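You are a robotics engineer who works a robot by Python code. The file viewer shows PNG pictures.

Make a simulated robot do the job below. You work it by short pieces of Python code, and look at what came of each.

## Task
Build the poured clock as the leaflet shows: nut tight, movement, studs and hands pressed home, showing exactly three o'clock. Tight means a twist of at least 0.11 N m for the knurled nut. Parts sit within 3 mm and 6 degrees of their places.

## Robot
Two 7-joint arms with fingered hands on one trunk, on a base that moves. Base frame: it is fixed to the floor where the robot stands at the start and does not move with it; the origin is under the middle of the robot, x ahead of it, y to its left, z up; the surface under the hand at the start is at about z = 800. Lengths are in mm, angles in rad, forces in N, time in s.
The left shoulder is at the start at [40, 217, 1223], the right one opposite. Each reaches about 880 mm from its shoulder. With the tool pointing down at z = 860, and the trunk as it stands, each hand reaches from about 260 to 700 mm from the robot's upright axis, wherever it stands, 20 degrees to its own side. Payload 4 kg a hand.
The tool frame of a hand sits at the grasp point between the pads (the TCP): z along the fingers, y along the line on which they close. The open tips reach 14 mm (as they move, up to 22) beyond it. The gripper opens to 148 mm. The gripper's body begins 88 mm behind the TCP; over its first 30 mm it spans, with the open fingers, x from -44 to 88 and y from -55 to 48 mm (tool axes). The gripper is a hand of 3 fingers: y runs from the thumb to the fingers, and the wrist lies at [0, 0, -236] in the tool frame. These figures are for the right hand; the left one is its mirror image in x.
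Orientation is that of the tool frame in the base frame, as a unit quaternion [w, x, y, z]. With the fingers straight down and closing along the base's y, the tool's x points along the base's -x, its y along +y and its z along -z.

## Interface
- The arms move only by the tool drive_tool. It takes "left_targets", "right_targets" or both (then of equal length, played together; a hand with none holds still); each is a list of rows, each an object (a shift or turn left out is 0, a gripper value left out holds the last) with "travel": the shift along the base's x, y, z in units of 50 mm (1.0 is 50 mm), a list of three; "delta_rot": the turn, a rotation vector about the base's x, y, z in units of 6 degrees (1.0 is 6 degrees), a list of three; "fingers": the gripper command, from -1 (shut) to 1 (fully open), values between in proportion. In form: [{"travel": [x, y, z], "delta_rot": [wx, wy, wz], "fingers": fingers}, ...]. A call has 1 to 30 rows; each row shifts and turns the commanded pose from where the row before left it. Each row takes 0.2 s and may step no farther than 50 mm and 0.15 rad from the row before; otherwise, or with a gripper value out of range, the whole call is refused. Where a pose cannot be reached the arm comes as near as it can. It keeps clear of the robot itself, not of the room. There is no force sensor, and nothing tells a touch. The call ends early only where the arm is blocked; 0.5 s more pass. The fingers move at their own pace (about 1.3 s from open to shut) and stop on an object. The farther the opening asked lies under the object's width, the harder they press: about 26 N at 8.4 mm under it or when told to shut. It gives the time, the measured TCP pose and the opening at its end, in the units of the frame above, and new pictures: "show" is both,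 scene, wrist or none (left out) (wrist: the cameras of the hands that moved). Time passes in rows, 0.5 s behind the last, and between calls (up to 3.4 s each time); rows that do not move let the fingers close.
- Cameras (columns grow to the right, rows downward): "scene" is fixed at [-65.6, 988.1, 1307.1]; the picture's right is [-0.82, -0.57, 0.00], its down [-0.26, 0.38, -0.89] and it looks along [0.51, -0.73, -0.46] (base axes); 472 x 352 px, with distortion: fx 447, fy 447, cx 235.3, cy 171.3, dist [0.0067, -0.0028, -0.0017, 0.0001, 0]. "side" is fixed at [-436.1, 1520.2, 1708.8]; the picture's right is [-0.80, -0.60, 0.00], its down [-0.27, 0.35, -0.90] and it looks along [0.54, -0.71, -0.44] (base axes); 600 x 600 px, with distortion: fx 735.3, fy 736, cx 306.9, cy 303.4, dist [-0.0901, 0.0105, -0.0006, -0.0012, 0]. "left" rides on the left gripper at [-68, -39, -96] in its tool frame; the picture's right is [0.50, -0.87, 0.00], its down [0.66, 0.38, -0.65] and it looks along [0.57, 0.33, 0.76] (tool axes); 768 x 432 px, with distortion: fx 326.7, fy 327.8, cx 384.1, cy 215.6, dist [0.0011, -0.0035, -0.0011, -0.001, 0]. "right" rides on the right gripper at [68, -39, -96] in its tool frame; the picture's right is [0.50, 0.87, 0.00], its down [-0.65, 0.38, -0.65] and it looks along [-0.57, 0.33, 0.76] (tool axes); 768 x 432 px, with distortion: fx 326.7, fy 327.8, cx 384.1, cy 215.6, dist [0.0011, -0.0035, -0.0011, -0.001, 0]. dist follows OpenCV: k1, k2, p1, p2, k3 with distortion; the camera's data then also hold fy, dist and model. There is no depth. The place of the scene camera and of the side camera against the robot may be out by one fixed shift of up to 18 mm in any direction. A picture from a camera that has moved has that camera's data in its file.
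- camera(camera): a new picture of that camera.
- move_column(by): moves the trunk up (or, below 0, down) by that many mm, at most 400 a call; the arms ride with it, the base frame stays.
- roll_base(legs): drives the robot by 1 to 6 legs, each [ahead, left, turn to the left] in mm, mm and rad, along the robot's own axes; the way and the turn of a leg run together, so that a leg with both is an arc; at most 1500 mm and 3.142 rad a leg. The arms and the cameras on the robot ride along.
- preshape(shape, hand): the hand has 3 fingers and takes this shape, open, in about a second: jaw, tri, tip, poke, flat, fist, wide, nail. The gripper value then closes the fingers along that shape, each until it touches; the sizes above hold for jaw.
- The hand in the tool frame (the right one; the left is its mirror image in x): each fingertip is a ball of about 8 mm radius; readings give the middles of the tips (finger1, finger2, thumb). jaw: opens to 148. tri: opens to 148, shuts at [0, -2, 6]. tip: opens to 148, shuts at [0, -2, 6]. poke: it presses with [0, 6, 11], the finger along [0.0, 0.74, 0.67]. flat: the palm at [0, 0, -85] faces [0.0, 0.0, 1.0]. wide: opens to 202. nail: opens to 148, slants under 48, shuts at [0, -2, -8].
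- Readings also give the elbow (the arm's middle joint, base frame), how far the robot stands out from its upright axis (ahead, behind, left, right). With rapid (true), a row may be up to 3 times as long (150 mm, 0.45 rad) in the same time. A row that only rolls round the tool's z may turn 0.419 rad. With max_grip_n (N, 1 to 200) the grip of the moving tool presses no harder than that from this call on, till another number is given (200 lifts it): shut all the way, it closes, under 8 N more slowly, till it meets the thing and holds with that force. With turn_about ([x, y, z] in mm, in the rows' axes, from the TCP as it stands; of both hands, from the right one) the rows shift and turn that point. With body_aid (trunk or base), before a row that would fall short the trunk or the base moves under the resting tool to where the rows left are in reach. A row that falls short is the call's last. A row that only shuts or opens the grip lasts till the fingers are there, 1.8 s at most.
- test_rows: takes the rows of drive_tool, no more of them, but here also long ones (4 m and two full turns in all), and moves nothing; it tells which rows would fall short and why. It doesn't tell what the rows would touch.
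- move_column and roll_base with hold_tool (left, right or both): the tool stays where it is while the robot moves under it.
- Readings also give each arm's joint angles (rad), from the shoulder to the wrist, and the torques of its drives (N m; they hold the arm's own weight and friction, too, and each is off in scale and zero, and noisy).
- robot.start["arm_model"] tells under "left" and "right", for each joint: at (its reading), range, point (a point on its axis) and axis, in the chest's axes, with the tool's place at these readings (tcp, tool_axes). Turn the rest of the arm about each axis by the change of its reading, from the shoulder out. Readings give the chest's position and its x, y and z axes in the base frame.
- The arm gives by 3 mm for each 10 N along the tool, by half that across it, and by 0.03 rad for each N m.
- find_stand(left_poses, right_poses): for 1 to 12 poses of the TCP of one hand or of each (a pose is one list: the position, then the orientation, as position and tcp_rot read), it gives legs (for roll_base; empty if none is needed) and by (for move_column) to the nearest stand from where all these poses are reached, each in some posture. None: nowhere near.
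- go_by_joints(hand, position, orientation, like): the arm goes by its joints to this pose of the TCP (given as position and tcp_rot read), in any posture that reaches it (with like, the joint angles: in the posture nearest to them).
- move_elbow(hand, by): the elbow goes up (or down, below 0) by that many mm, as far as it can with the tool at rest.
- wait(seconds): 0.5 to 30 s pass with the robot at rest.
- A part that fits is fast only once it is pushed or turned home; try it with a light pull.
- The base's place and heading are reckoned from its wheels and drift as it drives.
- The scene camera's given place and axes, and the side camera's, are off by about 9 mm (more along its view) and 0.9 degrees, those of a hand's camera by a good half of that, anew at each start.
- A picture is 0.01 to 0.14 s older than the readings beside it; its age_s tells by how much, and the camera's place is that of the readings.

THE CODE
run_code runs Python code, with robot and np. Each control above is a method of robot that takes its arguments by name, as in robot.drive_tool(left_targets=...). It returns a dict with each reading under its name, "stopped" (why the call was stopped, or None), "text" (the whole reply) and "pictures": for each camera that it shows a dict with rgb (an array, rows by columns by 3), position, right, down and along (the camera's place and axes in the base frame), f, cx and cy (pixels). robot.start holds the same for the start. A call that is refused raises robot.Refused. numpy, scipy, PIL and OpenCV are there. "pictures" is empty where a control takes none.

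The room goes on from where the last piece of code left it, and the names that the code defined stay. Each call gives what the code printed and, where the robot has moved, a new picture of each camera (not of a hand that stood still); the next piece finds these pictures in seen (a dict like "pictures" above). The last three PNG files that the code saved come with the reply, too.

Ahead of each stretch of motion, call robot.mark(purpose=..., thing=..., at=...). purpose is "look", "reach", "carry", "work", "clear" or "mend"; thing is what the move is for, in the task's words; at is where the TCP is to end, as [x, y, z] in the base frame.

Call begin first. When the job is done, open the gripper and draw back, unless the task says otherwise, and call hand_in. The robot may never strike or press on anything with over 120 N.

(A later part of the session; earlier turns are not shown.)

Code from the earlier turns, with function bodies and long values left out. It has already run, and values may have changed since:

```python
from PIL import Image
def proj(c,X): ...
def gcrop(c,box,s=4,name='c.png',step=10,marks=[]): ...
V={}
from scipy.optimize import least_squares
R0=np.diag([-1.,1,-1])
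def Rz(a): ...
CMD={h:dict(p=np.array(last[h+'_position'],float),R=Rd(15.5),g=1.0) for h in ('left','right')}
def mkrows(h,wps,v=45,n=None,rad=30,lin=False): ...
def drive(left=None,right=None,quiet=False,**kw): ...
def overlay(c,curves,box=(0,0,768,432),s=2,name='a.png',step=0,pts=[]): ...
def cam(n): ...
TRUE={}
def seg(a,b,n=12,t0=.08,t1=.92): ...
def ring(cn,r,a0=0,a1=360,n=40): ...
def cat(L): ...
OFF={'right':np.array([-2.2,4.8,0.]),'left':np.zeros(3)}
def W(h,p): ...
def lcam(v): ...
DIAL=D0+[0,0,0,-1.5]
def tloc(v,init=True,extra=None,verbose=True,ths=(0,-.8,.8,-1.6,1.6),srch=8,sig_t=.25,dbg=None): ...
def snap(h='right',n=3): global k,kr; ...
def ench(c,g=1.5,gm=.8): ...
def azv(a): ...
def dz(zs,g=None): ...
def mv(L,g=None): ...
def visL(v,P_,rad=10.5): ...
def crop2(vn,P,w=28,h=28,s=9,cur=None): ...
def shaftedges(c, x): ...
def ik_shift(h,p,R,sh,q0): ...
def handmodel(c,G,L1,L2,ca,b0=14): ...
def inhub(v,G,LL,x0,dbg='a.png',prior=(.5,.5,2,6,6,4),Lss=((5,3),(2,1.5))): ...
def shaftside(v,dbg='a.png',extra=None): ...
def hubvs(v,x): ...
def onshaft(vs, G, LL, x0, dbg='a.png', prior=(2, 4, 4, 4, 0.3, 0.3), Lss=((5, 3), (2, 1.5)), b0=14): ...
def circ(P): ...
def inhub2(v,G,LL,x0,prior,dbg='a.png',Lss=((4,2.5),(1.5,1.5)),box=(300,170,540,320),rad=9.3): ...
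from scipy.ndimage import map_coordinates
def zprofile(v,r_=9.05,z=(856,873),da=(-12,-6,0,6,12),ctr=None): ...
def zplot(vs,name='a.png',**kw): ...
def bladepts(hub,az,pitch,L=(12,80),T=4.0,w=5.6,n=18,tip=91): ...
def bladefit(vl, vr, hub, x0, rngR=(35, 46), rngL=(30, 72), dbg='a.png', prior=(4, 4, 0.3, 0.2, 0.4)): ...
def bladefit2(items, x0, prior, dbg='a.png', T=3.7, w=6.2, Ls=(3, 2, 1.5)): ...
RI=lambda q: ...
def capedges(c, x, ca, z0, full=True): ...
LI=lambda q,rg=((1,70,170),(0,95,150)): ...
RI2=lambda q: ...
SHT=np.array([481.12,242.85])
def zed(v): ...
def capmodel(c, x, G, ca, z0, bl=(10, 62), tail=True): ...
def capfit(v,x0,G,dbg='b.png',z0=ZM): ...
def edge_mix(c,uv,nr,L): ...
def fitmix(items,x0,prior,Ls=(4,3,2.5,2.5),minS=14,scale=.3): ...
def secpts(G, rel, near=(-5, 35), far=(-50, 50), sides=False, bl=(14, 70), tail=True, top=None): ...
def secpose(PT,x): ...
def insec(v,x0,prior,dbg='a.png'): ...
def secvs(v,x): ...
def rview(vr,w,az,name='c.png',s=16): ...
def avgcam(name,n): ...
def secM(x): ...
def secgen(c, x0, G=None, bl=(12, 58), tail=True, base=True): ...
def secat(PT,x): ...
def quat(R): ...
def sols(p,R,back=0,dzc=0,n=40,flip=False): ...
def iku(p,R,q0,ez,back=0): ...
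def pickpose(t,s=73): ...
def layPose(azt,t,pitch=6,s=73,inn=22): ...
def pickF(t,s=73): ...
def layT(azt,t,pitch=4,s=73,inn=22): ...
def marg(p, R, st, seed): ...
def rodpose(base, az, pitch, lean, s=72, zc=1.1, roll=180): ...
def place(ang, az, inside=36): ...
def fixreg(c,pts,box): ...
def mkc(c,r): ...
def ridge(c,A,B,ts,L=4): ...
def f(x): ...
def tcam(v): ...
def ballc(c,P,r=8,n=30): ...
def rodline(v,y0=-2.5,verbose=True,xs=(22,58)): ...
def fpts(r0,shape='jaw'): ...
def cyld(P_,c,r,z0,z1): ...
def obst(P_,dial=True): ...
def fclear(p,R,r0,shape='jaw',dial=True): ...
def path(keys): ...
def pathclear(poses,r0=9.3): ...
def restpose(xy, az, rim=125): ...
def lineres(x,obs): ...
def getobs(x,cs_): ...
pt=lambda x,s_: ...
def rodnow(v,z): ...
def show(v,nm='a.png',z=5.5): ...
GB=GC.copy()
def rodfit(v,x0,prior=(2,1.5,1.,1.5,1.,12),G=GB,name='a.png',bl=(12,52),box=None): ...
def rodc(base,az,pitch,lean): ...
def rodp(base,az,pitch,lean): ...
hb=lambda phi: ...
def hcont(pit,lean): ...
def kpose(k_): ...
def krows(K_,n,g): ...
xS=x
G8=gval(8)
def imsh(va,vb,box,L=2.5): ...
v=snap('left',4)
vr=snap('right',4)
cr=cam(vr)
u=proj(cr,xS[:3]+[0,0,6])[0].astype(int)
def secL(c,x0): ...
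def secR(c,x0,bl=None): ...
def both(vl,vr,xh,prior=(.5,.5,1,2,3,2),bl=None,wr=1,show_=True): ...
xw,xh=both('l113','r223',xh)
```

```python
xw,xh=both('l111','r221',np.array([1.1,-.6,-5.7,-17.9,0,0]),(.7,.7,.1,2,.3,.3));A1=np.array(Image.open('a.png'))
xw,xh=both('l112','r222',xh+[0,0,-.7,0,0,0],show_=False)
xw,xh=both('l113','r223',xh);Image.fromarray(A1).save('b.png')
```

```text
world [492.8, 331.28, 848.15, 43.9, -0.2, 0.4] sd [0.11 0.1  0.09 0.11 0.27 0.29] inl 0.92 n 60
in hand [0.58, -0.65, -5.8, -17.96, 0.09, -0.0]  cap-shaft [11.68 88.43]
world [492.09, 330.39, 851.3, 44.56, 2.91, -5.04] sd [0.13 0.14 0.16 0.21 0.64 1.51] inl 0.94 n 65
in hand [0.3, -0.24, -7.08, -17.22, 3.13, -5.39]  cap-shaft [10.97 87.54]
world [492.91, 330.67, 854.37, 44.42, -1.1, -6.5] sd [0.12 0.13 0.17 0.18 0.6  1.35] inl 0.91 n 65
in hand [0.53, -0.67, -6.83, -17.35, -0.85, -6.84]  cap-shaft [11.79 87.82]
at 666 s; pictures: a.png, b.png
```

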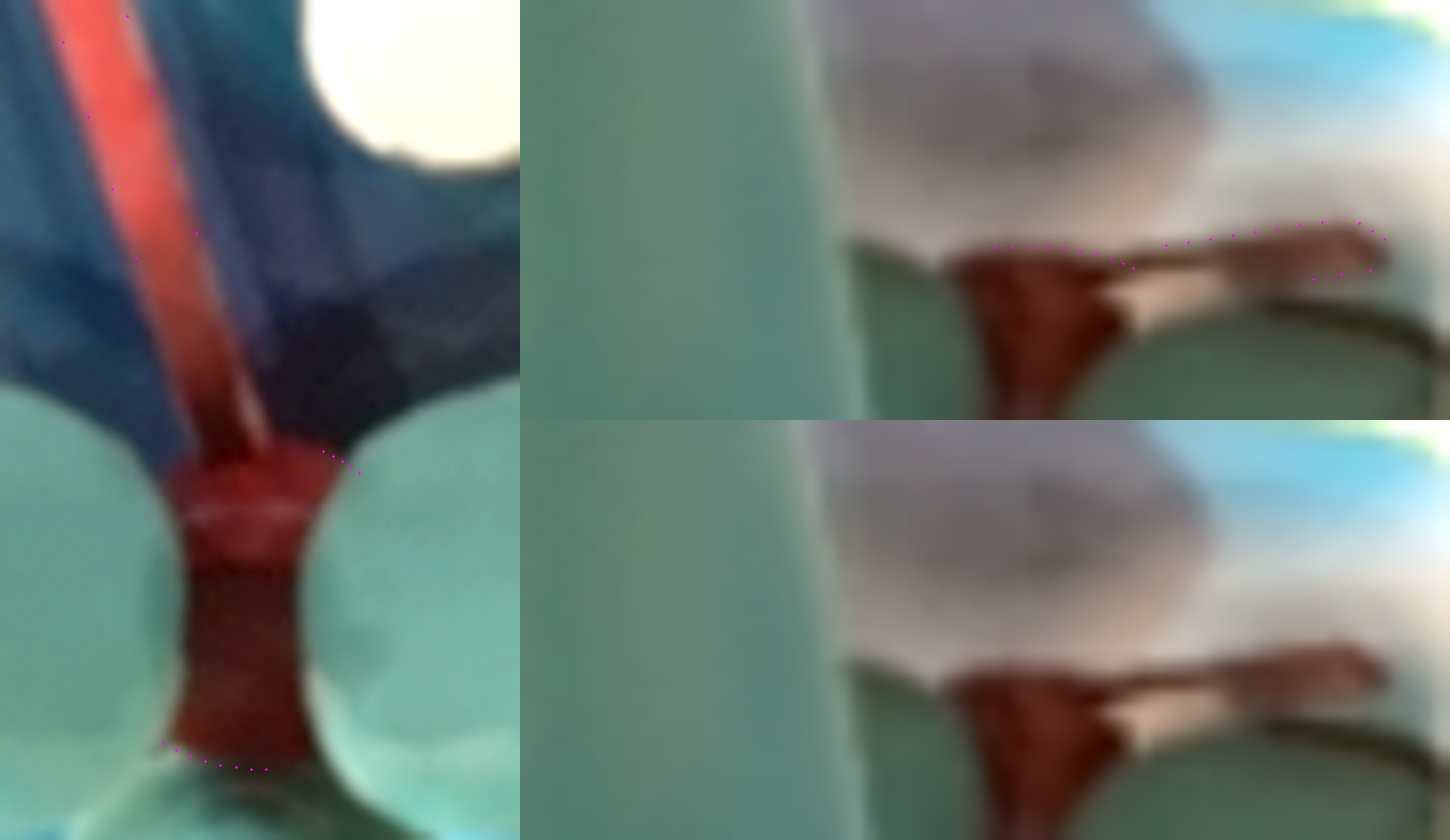

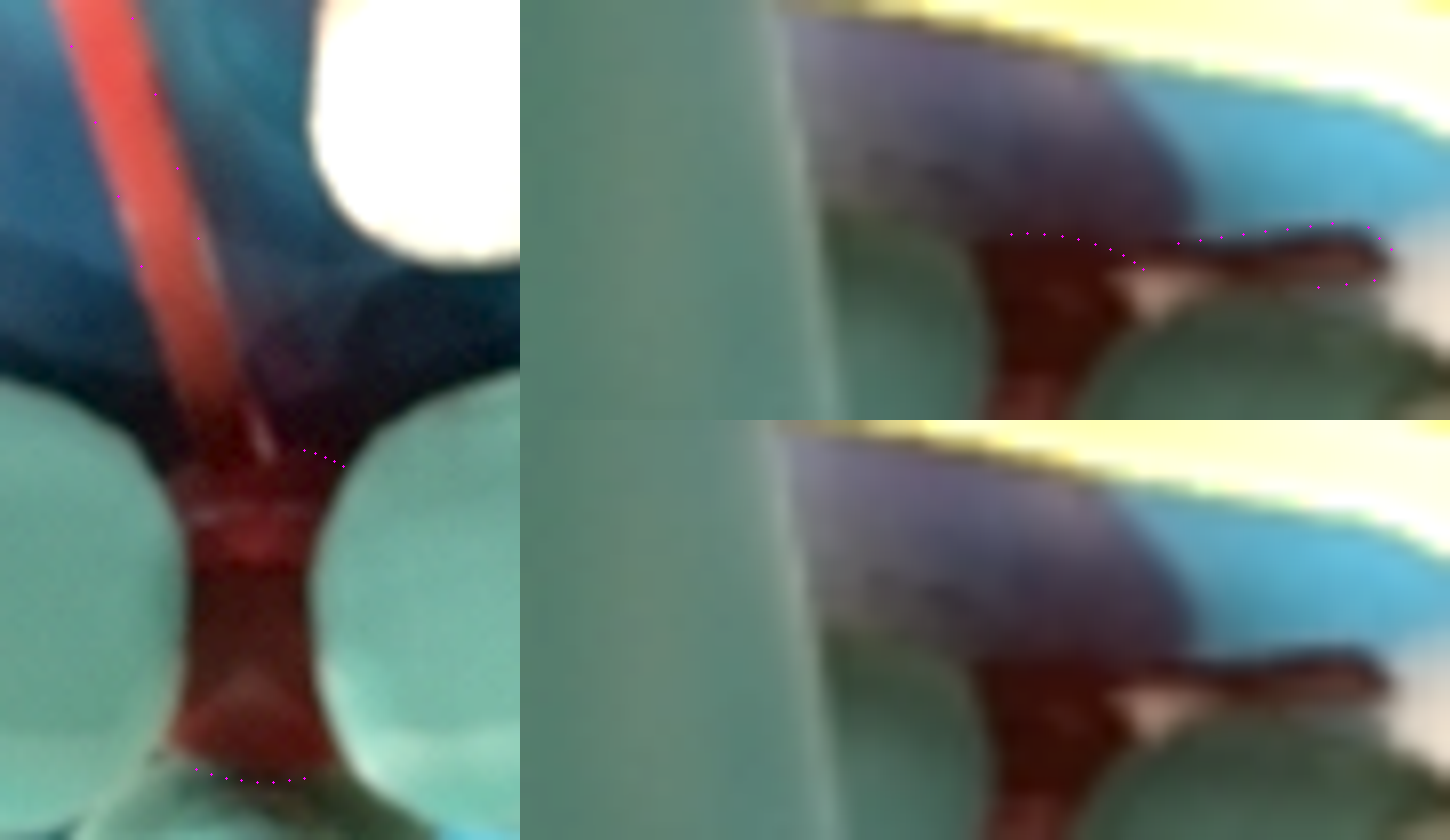

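```python
OFF['left']=np.array([-7.9,5.8,-.4]);p0=CMD['left']['p'];T_=np.array([480.3,242.65,0])
wps=[(p0+[0,0,22],None,None),(W('left',[T_[0]+3,T_[1]+22,895]),None,None),(W('left',T_+[0,0,894]),None,None),(W('left',T_+[0,0,886.3]),None,None)]
rows,poses=mkrows('left',wps,n=10,rad=16);print(np.array([p_+OFF['left'] for p_,_,_ in poses]).round(0).T)
robot.mark(purpose='carry',thing='second hand',at=wps[-1][0].round(1).tolist())
r=drive(left=rows,max_grip_n=2)
v=snap('left',4);tloc(v);vr=snap('right',5);tloc(vr);p,R=TRUE[v];print('OFF',p-CMD['left']['p'])
xh[5]=0;xw,xh=both(v,vr,xh,(.5,.5,1,2,3,.7),bl=(22,45))
```

```text
[[491. 491. 490. 489. 487. 485. 483. 482. 480. 480.]
 [330. 330. 321. 307. 294. 280. 266. 252. 243. 243.]
 [867. 878. 885. 887. 890. 892. 894. 894. 892. 886.]]
left t 668.0 stop None pos [480.  241.7 885.5] err [-8.2  4.8 -1.2] roterr deg [ 0.41 -0.02 -0.24] yaw 62.2 open 9.3 
   tips [[-9.2, 6.6, -8.2], [10.2, 6.1, -8.2], [0.0, -12.0, -8.5]] q [1.571, -0.126, -1.906, 1.372, -1.929, 1.466, 0.309] elbow [351.8, 491.4, 1210.7] 
   tau [17.85, 0.72, 6.45, -0.21, -0.04, -0.2, 0.0] chest [15.5, 232.3, 1222.2]
l114 blocks 109 ncc 0.99 rms 0.32 tcp [479.7  242.2  885.36] corr [ 0.05  0.69 -0.11 -0.03  0.1  -0.45] sd [0.06 0.05 0.08] yaw 61.76 tilt [-0.19  0.38]
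r224 blocks 102 ncc 0.95 rms 0.21 tcp [498.78  41.45 898.62] corr [-2.97 -0.31  1.04  0.07  0.01 -0.47] sd [0.33 0.74 0.9 ] yaw 89.33 tilt [-0.11  0.06]
OFF [-8.49652214  5.3537867  -1.33854769]
world [480.52, 242.44, 878.94, 43.66, -0.63, -0.17] sd [0.07 0.1  0.07 0.11 0.2  0.75] inl 0.91 n 69
in hand [0.57, -0.64, -6.42, -18.1, -0.51, -0.57]  cap-shaft [-0.6  -0.41]
at 668 s; pictures: scene, left, side, a.png
```

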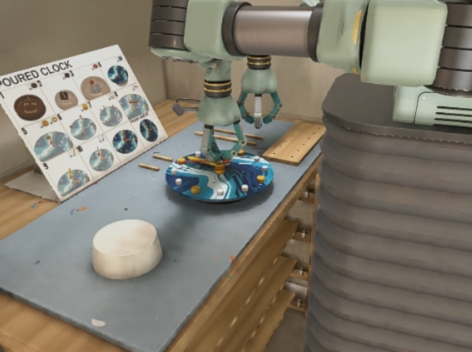

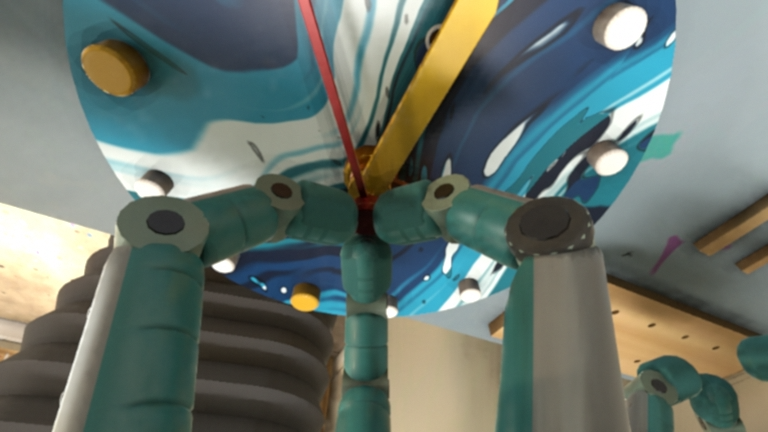

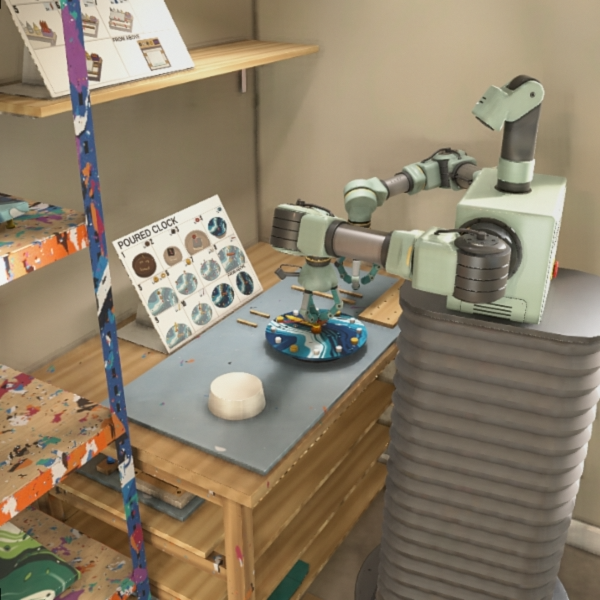

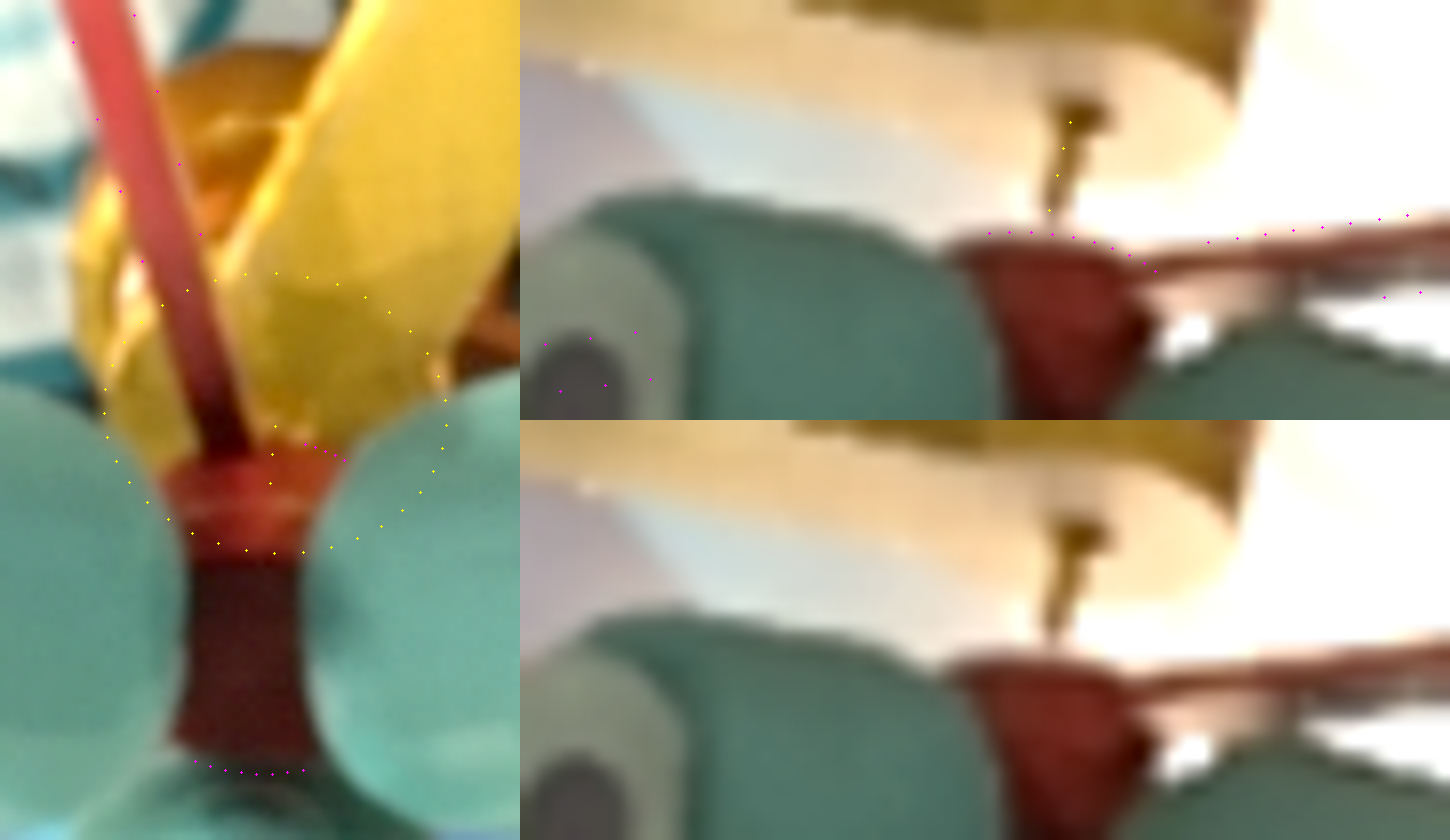

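```python
ims=[]
for n_,s_ in (('l97',22),('l109',22)):
    c=cam(n_);u=proj(c,np.r_[SHT,872])[0].astype(int)
    ims.append(overlay(ench(c,1.6),[proj(c,np.vstack([ring((*SHT,874.3),.9,n=12)[0],[np.r_[SHT,874.5]]])),proj(c,ring((*SHT,869.3),1.9,n=16)[0])],(u[0]-14,u[1]-16,u[0]+14,u[1]+16),s_,None))
Image.fromarray(np.hstack(ims)).save('a.png')
def pinoff(vr):
    cr=cam(vr);out=[]
    for z_ in (871,872,873,873.7):
        q=proj(cr,np.r_[SHT,z_])[0];e=proj(cr,np.r_[SHT,z_]+azv(12))[0]-q;s=np.linspace(-3,3,25);pr=map_coordinates(cr['rgb'][...,2].astype(float)+cr['rgb'][...,1],(q+s[:,None]*e)[:,::-1].T,order=3);pr=np.maximum(np.linspace(pr[:3].mean(),pr[-3:].mean(),25)-pr,0);out.append(pr@s/pr.sum())
    return np.round(out,2)
for n_ in ('r219','r220','r223','r224'): print(n_,pinoff(n_))
# right-camera-only sideways offset of the part, where the left camera knows it well
for vl_,vr_,xk in (('l110','r220',xS),('l114','r224',xw)):
    cr=cam(vr_);PR=secR(cr,xk);x,inf=fitmix([(cr,lambda y:secat(PR,np.r_[xk[:2]+y[0]*azv(12)[:2],xk[2]+y[1],xk[3:]]))],[0,0],(2,2),Ls=(2.5,2.5,2),minS=9);print(vr_,x.round(2),inf['sd'].round(2),inf['n'],inf['inl'])
cr=cam('r224');u=proj(cr,xw[:3])[0].astype(int);PR=secR(cr,xw)
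overlay(cr,[proj(cr,secat(PR,xw)[0]),proj(cr,np.vstack([ring(xw[:3],6.85,n=36)[0],xw[:3]])),proj(cr,[np.r_[SHT,z_] for z_ in (869.5,872,874.5,879)])],(u[0]-14,u[1]-16,u[0]+36,u[1]+12),28,'b.png');print()
```

```text
r219 [-0.31 -0.27 -0.23 -0.31]
r220 [-0.25 -0.32 -0.22 -0.18]
r223 [-0.28 -0.31 -0.2  -0.19]
r224 [-0.32 -0.37 -0.14 -0.17]
r220 [-0.46 -0.44] [0.34 0.09] 24 0.7916666666666666
r224 [-0.48 -0.  ] [0.2  0.07] 24 0.875
at 668 s; pictures: a.png, b.png
```

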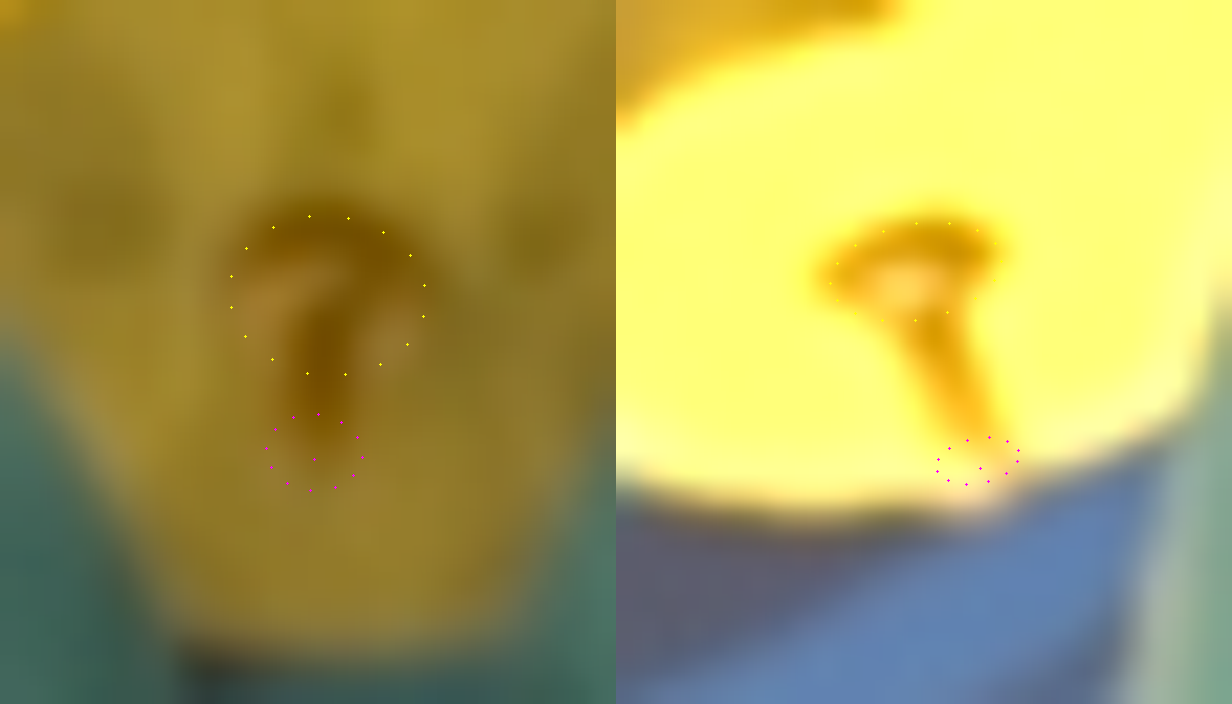

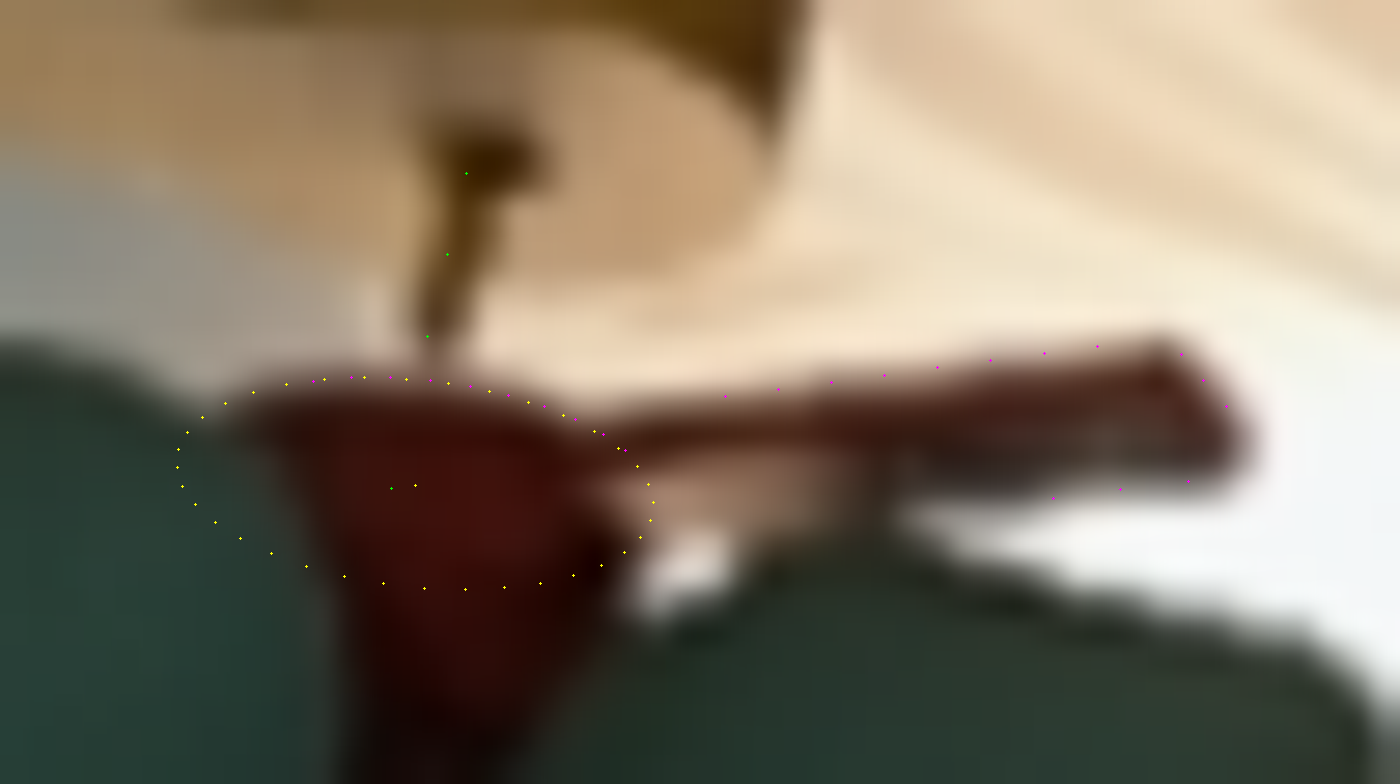

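```python
def look(bl=None,pr=(.4,.4,.8,2,3,.7)):
    global v,vr,p,R,xw,xh
    v=snap('left',4);tloc(v);vr=snap('right',5);tloc(vr,verbose=False);p,R=TRUE[v];print('OFF',(p-CMD['left']['p']).round(2))
    xw,xh=both(v,vr,xh,pr,bl=bl)
robot.mark(purpose='carry',thing='second hand',at=(CMD['left']['p']+[.4,.1,-8]).round(1).tolist())
r=drive(left=mv([[.2,.05,-1.4],[.2,.05,-1.3],[0,0,-.9]],G8),max_grip_n=2)
look()
```

```text
left t 668.9 stop None pos [480.9 241.7 881.1] err [-7.7  4.7 -2. ] roterr deg [ 0.41 -0.02 -0.24] yaw 62.2 open 9.3 
   tips [[-9.2, 6.6, -8.2], [10.2, 6.1, -8.2], [0.0, -12.0, -8.5]] q [1.564, -0.127, -1.909, 1.365, -1.932, 1.461, 0.307] elbow [349.5, 493.5, 1208.7] 
   tau [17.64, -0.36, 6.32, -0.37, -0.04, -0.2, -0.01] chest [15.5, 232.2, 1222.3]
l115 blocks 108 ncc 0.99 rms 0.35 tcp [480.48 242.7  881.7 ] corr [ 0.58  0.7   0.21 -0.02  0.07 -0.48] sd [0.07 0.05 0.08] yaw 61.78 tilt [-0.15  0.34]
OFF [-8.12  5.75 -1.4 ]
world [480.99, 243.07, 874.9, 43.51, 0.03, -1.46] sd [0.1  0.11 0.14 0.18 0.53 1.18] inl 0.87 n 63
in hand [0.54, -0.31, -6.8, -18.27, 0.15, -1.81]  cap-shaft [-0.13  0.22]
at 669 s; pictures: scene, left, side, a.png
```

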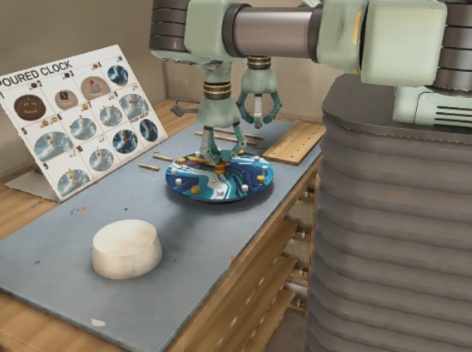

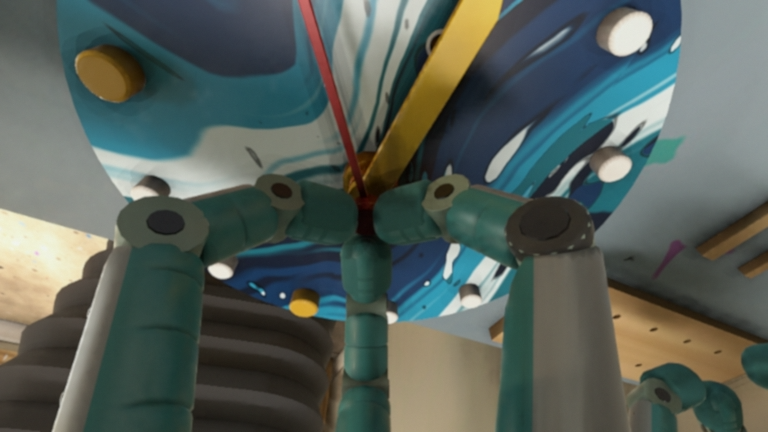

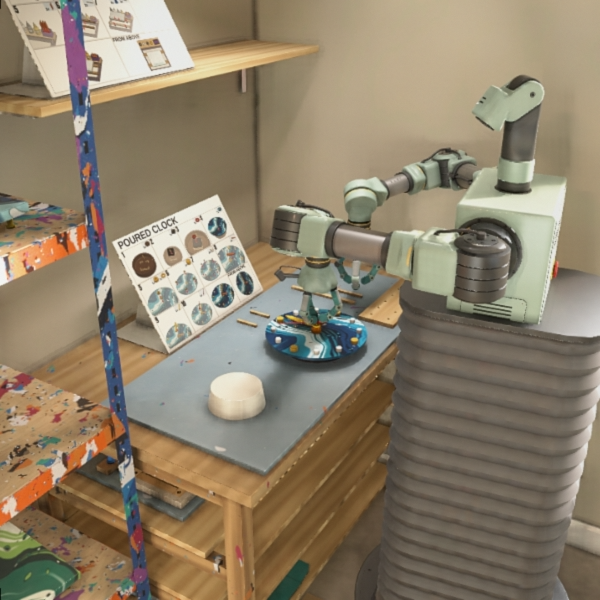

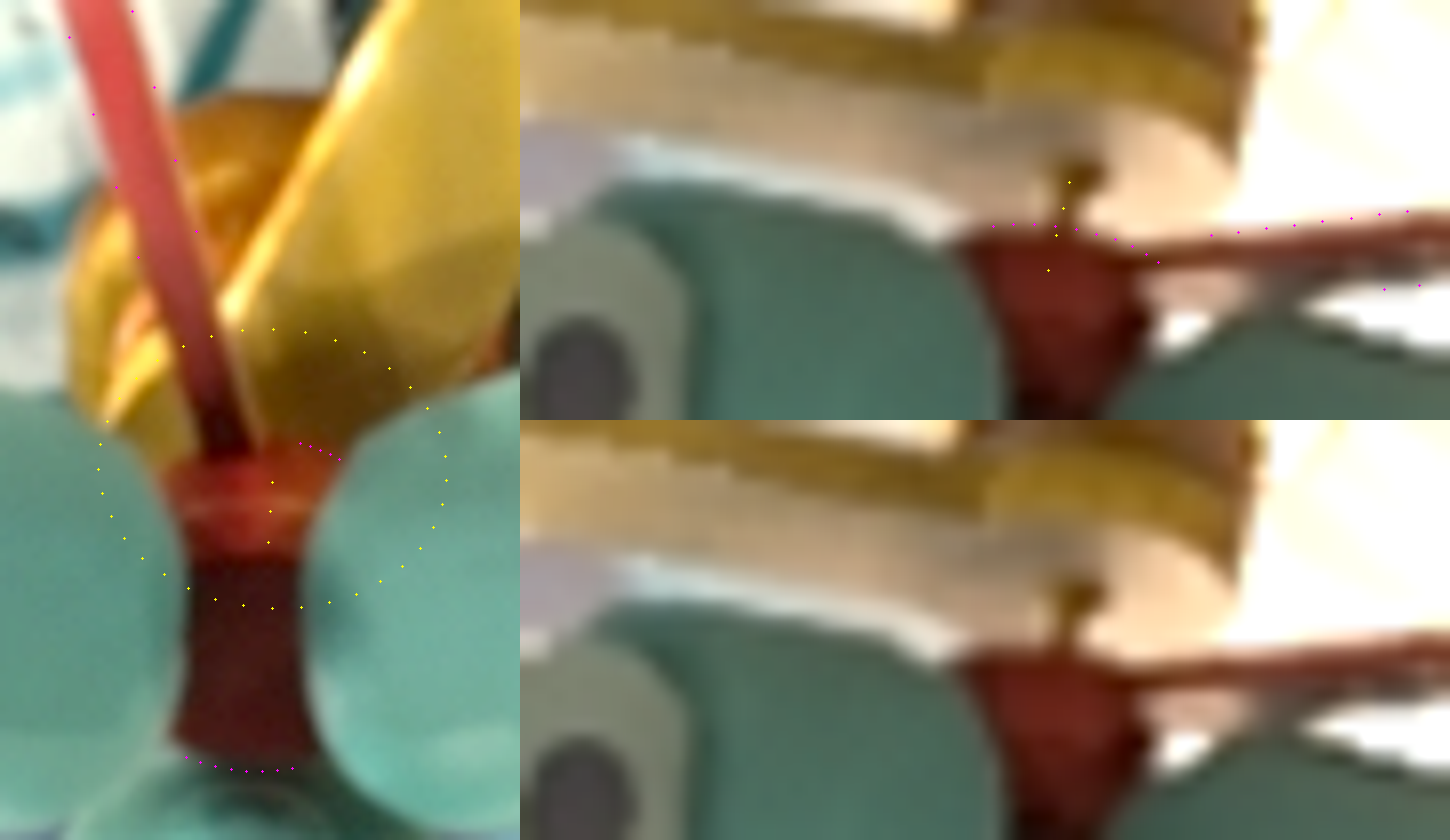

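```python
v0=v
r=drive(left=mv([[0,-.05,-.9],[0,-.05,-.8],[0,0,-.6]],G8),max_grip_n=2)
look()
for nm,bx in (('cap mid',(360,198,372,212)),('cap top',(360,228,372,238)),('far finger',(352,238,382,262)),('left finger',(325,205,357,245)),('right finger',(375,205,410,245))): print(nm,*imsh(v0,v,bx))
```

```text
left t 669.7 stop None pos [480.4 240.9 879.4] err [-8.2  4.1 -1.4] roterr deg [ 0.41 -0.02 -0.24] yaw 62.2 open 9.3 
   tips [[-9.2, 6.6, -8.2], [10.2, 6.1, -8.2], [0.0, -12.0, -8.5]] q [1.559, -0.129, -1.911, 1.363, -1.934, 1.459, 0.309] elbow [354.1, 489.4, 1205.1] 
   tau [17.77, -0.34, 6.38, -0.61, -0.04, -0.19, -0.02] chest [15.5, 232.2, 1222.2]
l116 blocks 110 ncc 0.98 rms 0.36 tcp [480.14 242.14 879.52] corr [ 0.34  0.86  0.08 -0.01  0.11 -0.46] sd [0.06 0.05 0.08] yaw 61.76 tilt [-0.15  0.35]
OFF [-8.46  5.29 -1.28]
world [480.58, 242.43, 872.64, 43.58, 0.42, -2.29] sd [0.11 0.11 0.12 0.17 0.5  0.98] inl 0.88 n 64
in hand [0.44, -0.29, -6.89, -18.18, 0.56, -2.65]  cap-shaft [-0.54 -0.42]
cap mid [-0.12  0.21  1.04 -0.24] 1.3
cap top [ 0.24 -0.01  0.95 -0.07] 0.7
far finger [-0.    0.03  0.98 -0.5 ] 0.7
left finger [-0.03  0.04  0.99 -0.54] 0.7
right finger [ 0.01  0.03  0.98 -0.36] 0.8
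at 670 s; pictures: scene, side, a.png
```

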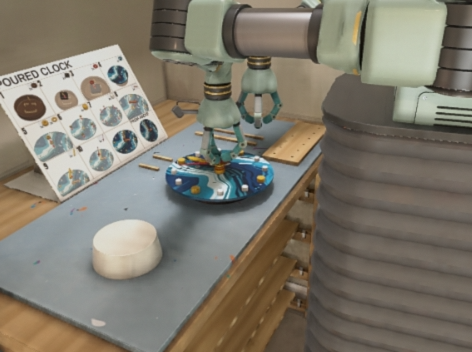

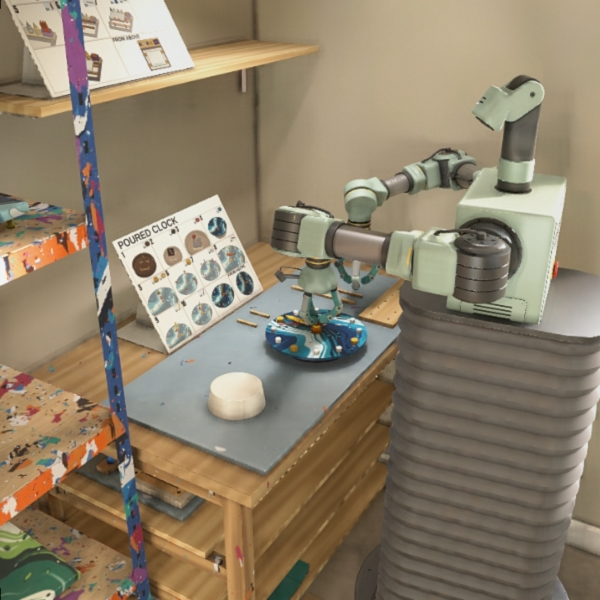

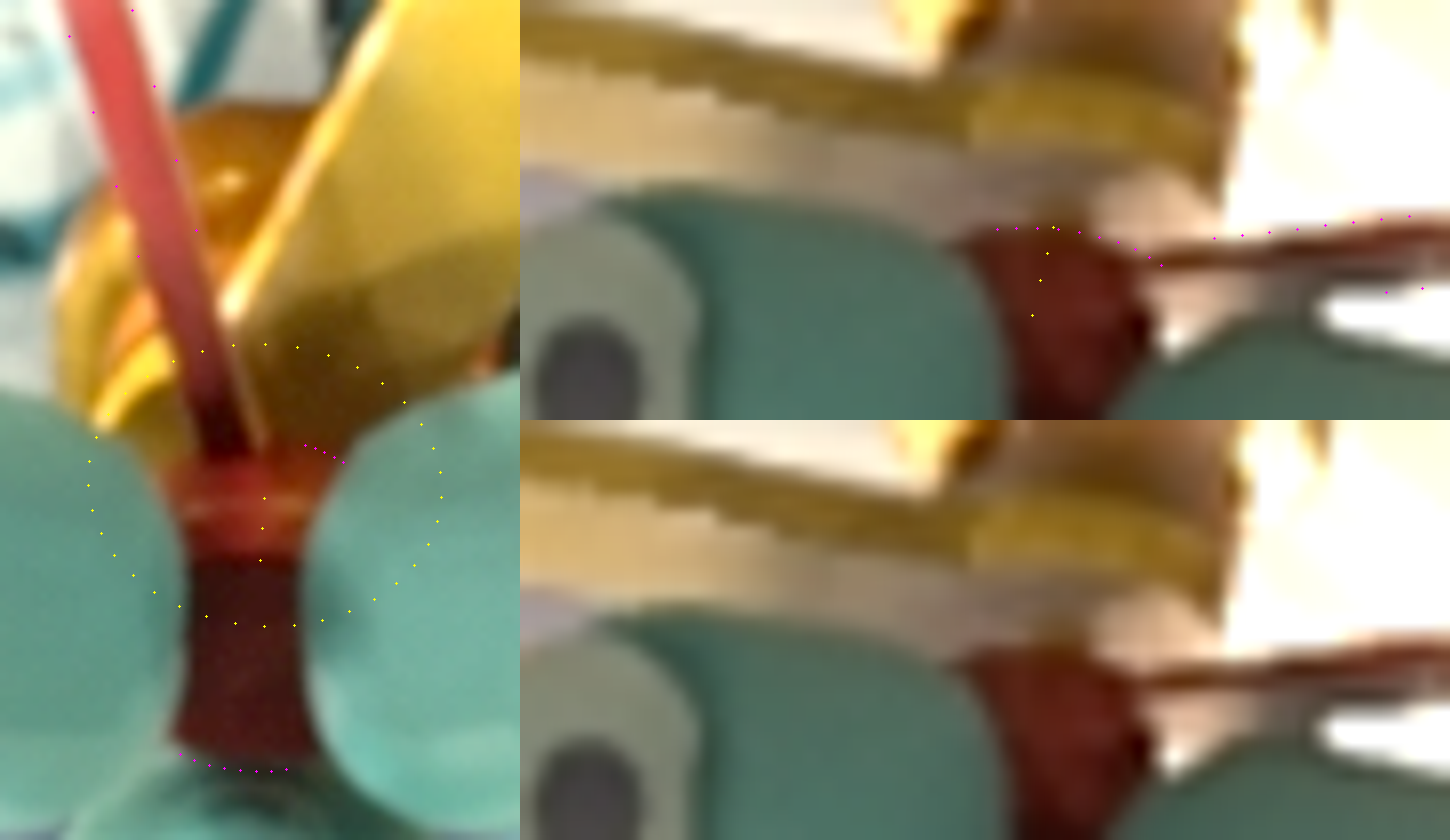

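```python
v0=v
r=drive(left=mv([[.15,.15,-.5],[.15,.15,-.5]],G8),max_grip_n=2)
look()
for nm,bx in (('cap mid',(360,198,372,212)),('cap top',(360,228,372,238)),('far finger',(352,238,382,262)),('left finger',(325,205,357,245)),('right finger',(375,205,410,245))): print(nm,*imsh(v0,v,bx))
```

```text
left t 670.2 stop None pos [481.8 241.4 879.7] err [-7.1  4.2 -0.1] roterr deg [ 0.41 -0.02 -0.24] yaw 62.2 open 9.3 
   tips [[-9.2, 6.6, -8.2], [10.2, 6.1, -8.2], [0.0, -12.0, -8.5]] q [1.559, -0.129, -1.911, 1.361, -1.936, 1.457, 0.309] elbow [353.7, 486.1, 1206.9] 
   tau [17.58, -0.47, 6.33, -0.66, 0.02, -0.21, -0.09] chest [15.4, 232.3, 1222.3]
l117 blocks 111 ncc 0.98 rms 0.39 tcp [480.18 242.02 878.81] corr [-0.58  0.45 -0.72 -0.06  0.1  -0.43] sd [0.07 0.05 0.08] yaw 61.77 tilt [-0.15  0.34]
OFF [-8.72  4.87 -0.99]
world [480.54, 242.22, 871.98, 43.56, 0.38, -2.34] sd [0.11 0.1  0.11 0.16 0.47 0.63] inl 0.88 n 64
in hand [0.32, -0.26, -6.83, -18.21, 0.5, -2.69]  cap-shaft [-0.58 -0.63]
cap mid [-0.22  0.06  1.04  0.4 ] 0.9
cap top [-0.21 -0.01  1.02  0.32] 0.7
far finger [-0.01  0.02  1.03  0.03] 0.7
left finger [-0.07  0.    1.02  0.72] 0.7
right finger [-0.02 -0.01  1.02  0.37] 0.8
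at 670 s; pictures: scene, side, a.png
```

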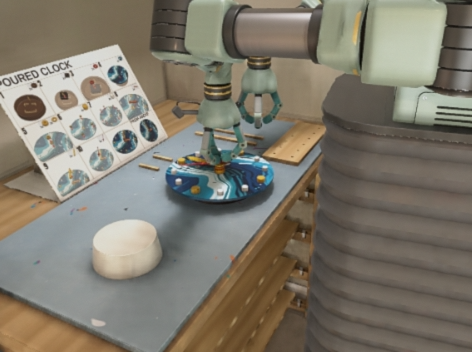

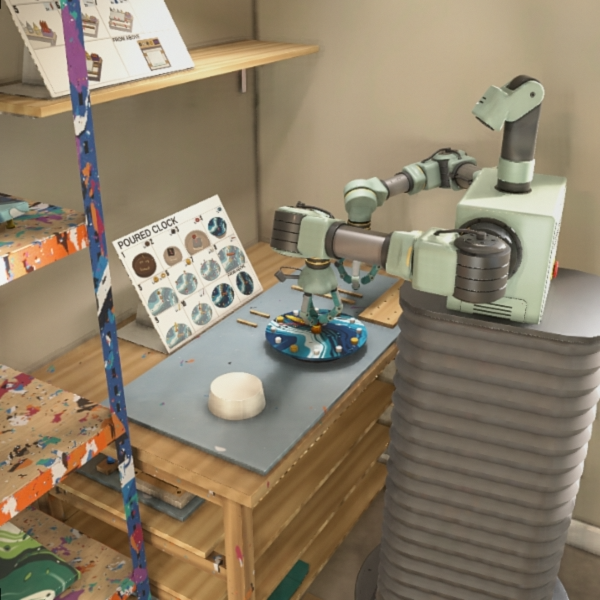

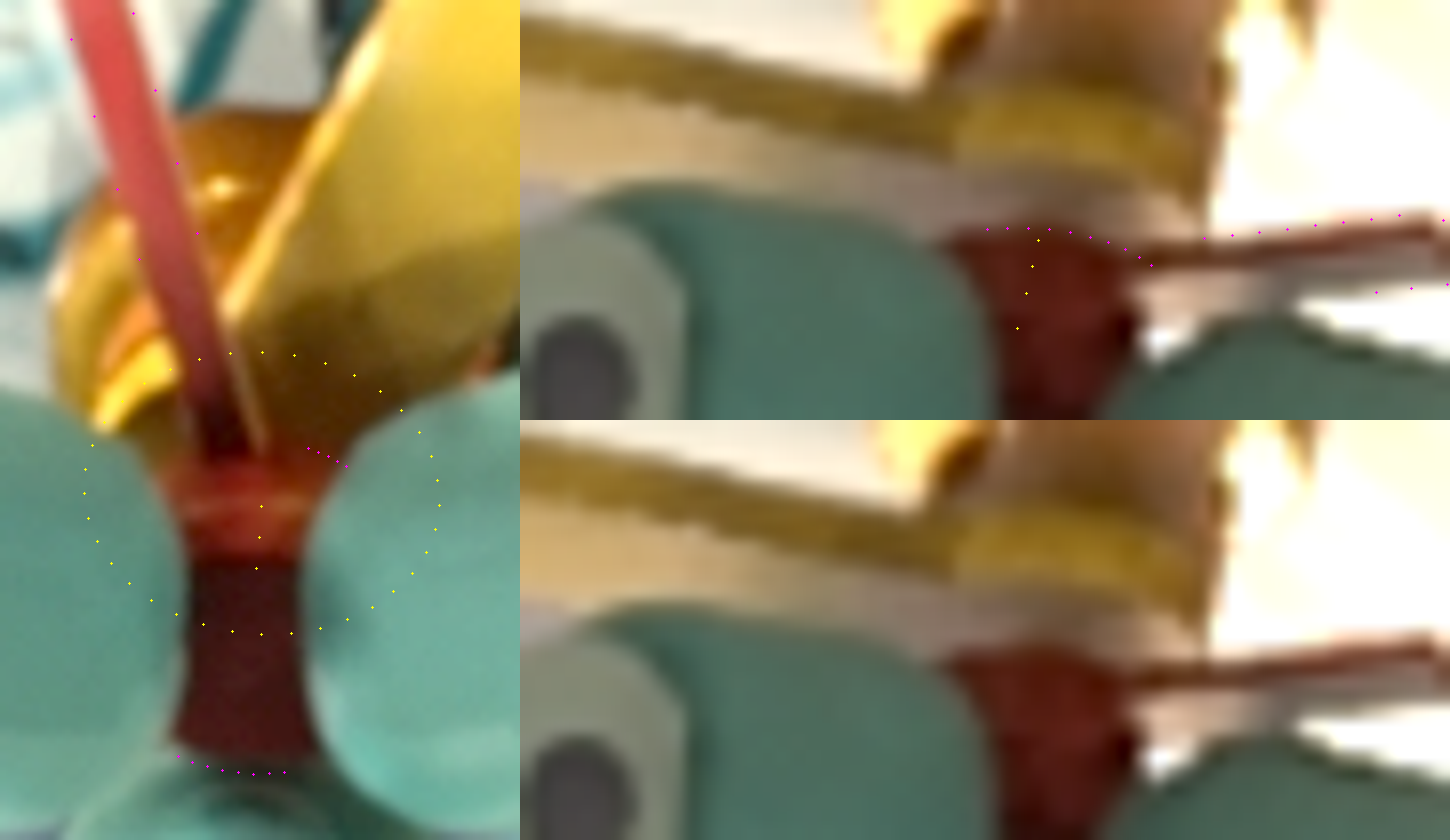

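```python
dyaw=DIAL[3]-xw[3];print(dyaw)
p0=CMD['left']['p'];off=xw[:3]-p;off[2]=0;sh=np.array([.45,.5,0])+off-Rz(dyaw)@off
rows,poses=mkrows('left',[(p0+sh+[0,0,-.2],Rz(dyaw)@CMD['left']['R'],None)],n=7)
robot.mark(purpose='work',thing='second hand',at=(p0+sh).round(1).tolist())
v0=v;r=drive(left=rows,max_grip_n=2)
v=snap('left',4);tloc(v);vr=snap('right',5);tloc(vr,verbose=False);p,R=TRUE[v];print('OFF',(p-CMD['left']['p']).round(2))
for nm,bx in (('cap mid',(360,198,372,212)),('cap top',(360,228,372,238)),('far finger',(352,238,382,262)),('left finger',(325,205,357,245)),('right finger',(375,205,410,245))): print(nm,*imsh(v0,v,bx))
xw,xh=both(v,vr,xh,(.3,.3,.5,2,3,.5))
```

```text
-37.10473738413013
left t 671.9 stop None pos [480.8 244.  879. ] err [-8.5  6.1 -0.6] roterr deg [ 0.56  0.13 -0.11] yaw 25.2 open 8.9 
   tips [[-9.2, 6.6, -8.2], [10.2, 6.1, -8.2], [1.0, -13.0, -8.5]] q [1.59, -0.14, -1.96, 1.358, -1.868, 1.405, -0.326] elbow [351.8, 482.1, 1216.0] 
   tau [18.9, 0.29, 6.03, -1.11, 0.01, 0.06, -0.08] chest [15.4, 232.1, 1222.3]
l118 blocks 106 ncc 0.99 rms 0.22 tcp [480.53 243.38 879.08] corr [ 0.07  0.04  0.11 -0.04  0.05 -0.45] sd [0.06 0.05 0.07] yaw 24.74 tilt [-0.22  0.47]
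OFF [-8.77  5.47 -0.52]
cap mid [ 0.64 -0.46  0.97 -1.11] 1.8
cap top [-2.23 -2.41  0.36  2.76] 2.8
far finger [-0.52  0.9   1.36 -6.67] 7.6
left finger [-1.42 -1.49  0.81  6.44] 3.8
right finger [-0.08  0.09  0.6   7.89] 6.1
world [481.06, 243.24, 871.47, 7.03, 2.33, -2.18] sd [0.1  0.08 0.11 0.13 0.4  0.47] inl 0.92 n 64
in hand [0.43, -0.42, -7.61, -17.74, 2.17, -2.67]  cap-shaft [-0.06  0.39]
at 672 s; pictures: scene, left, side, a.png
```

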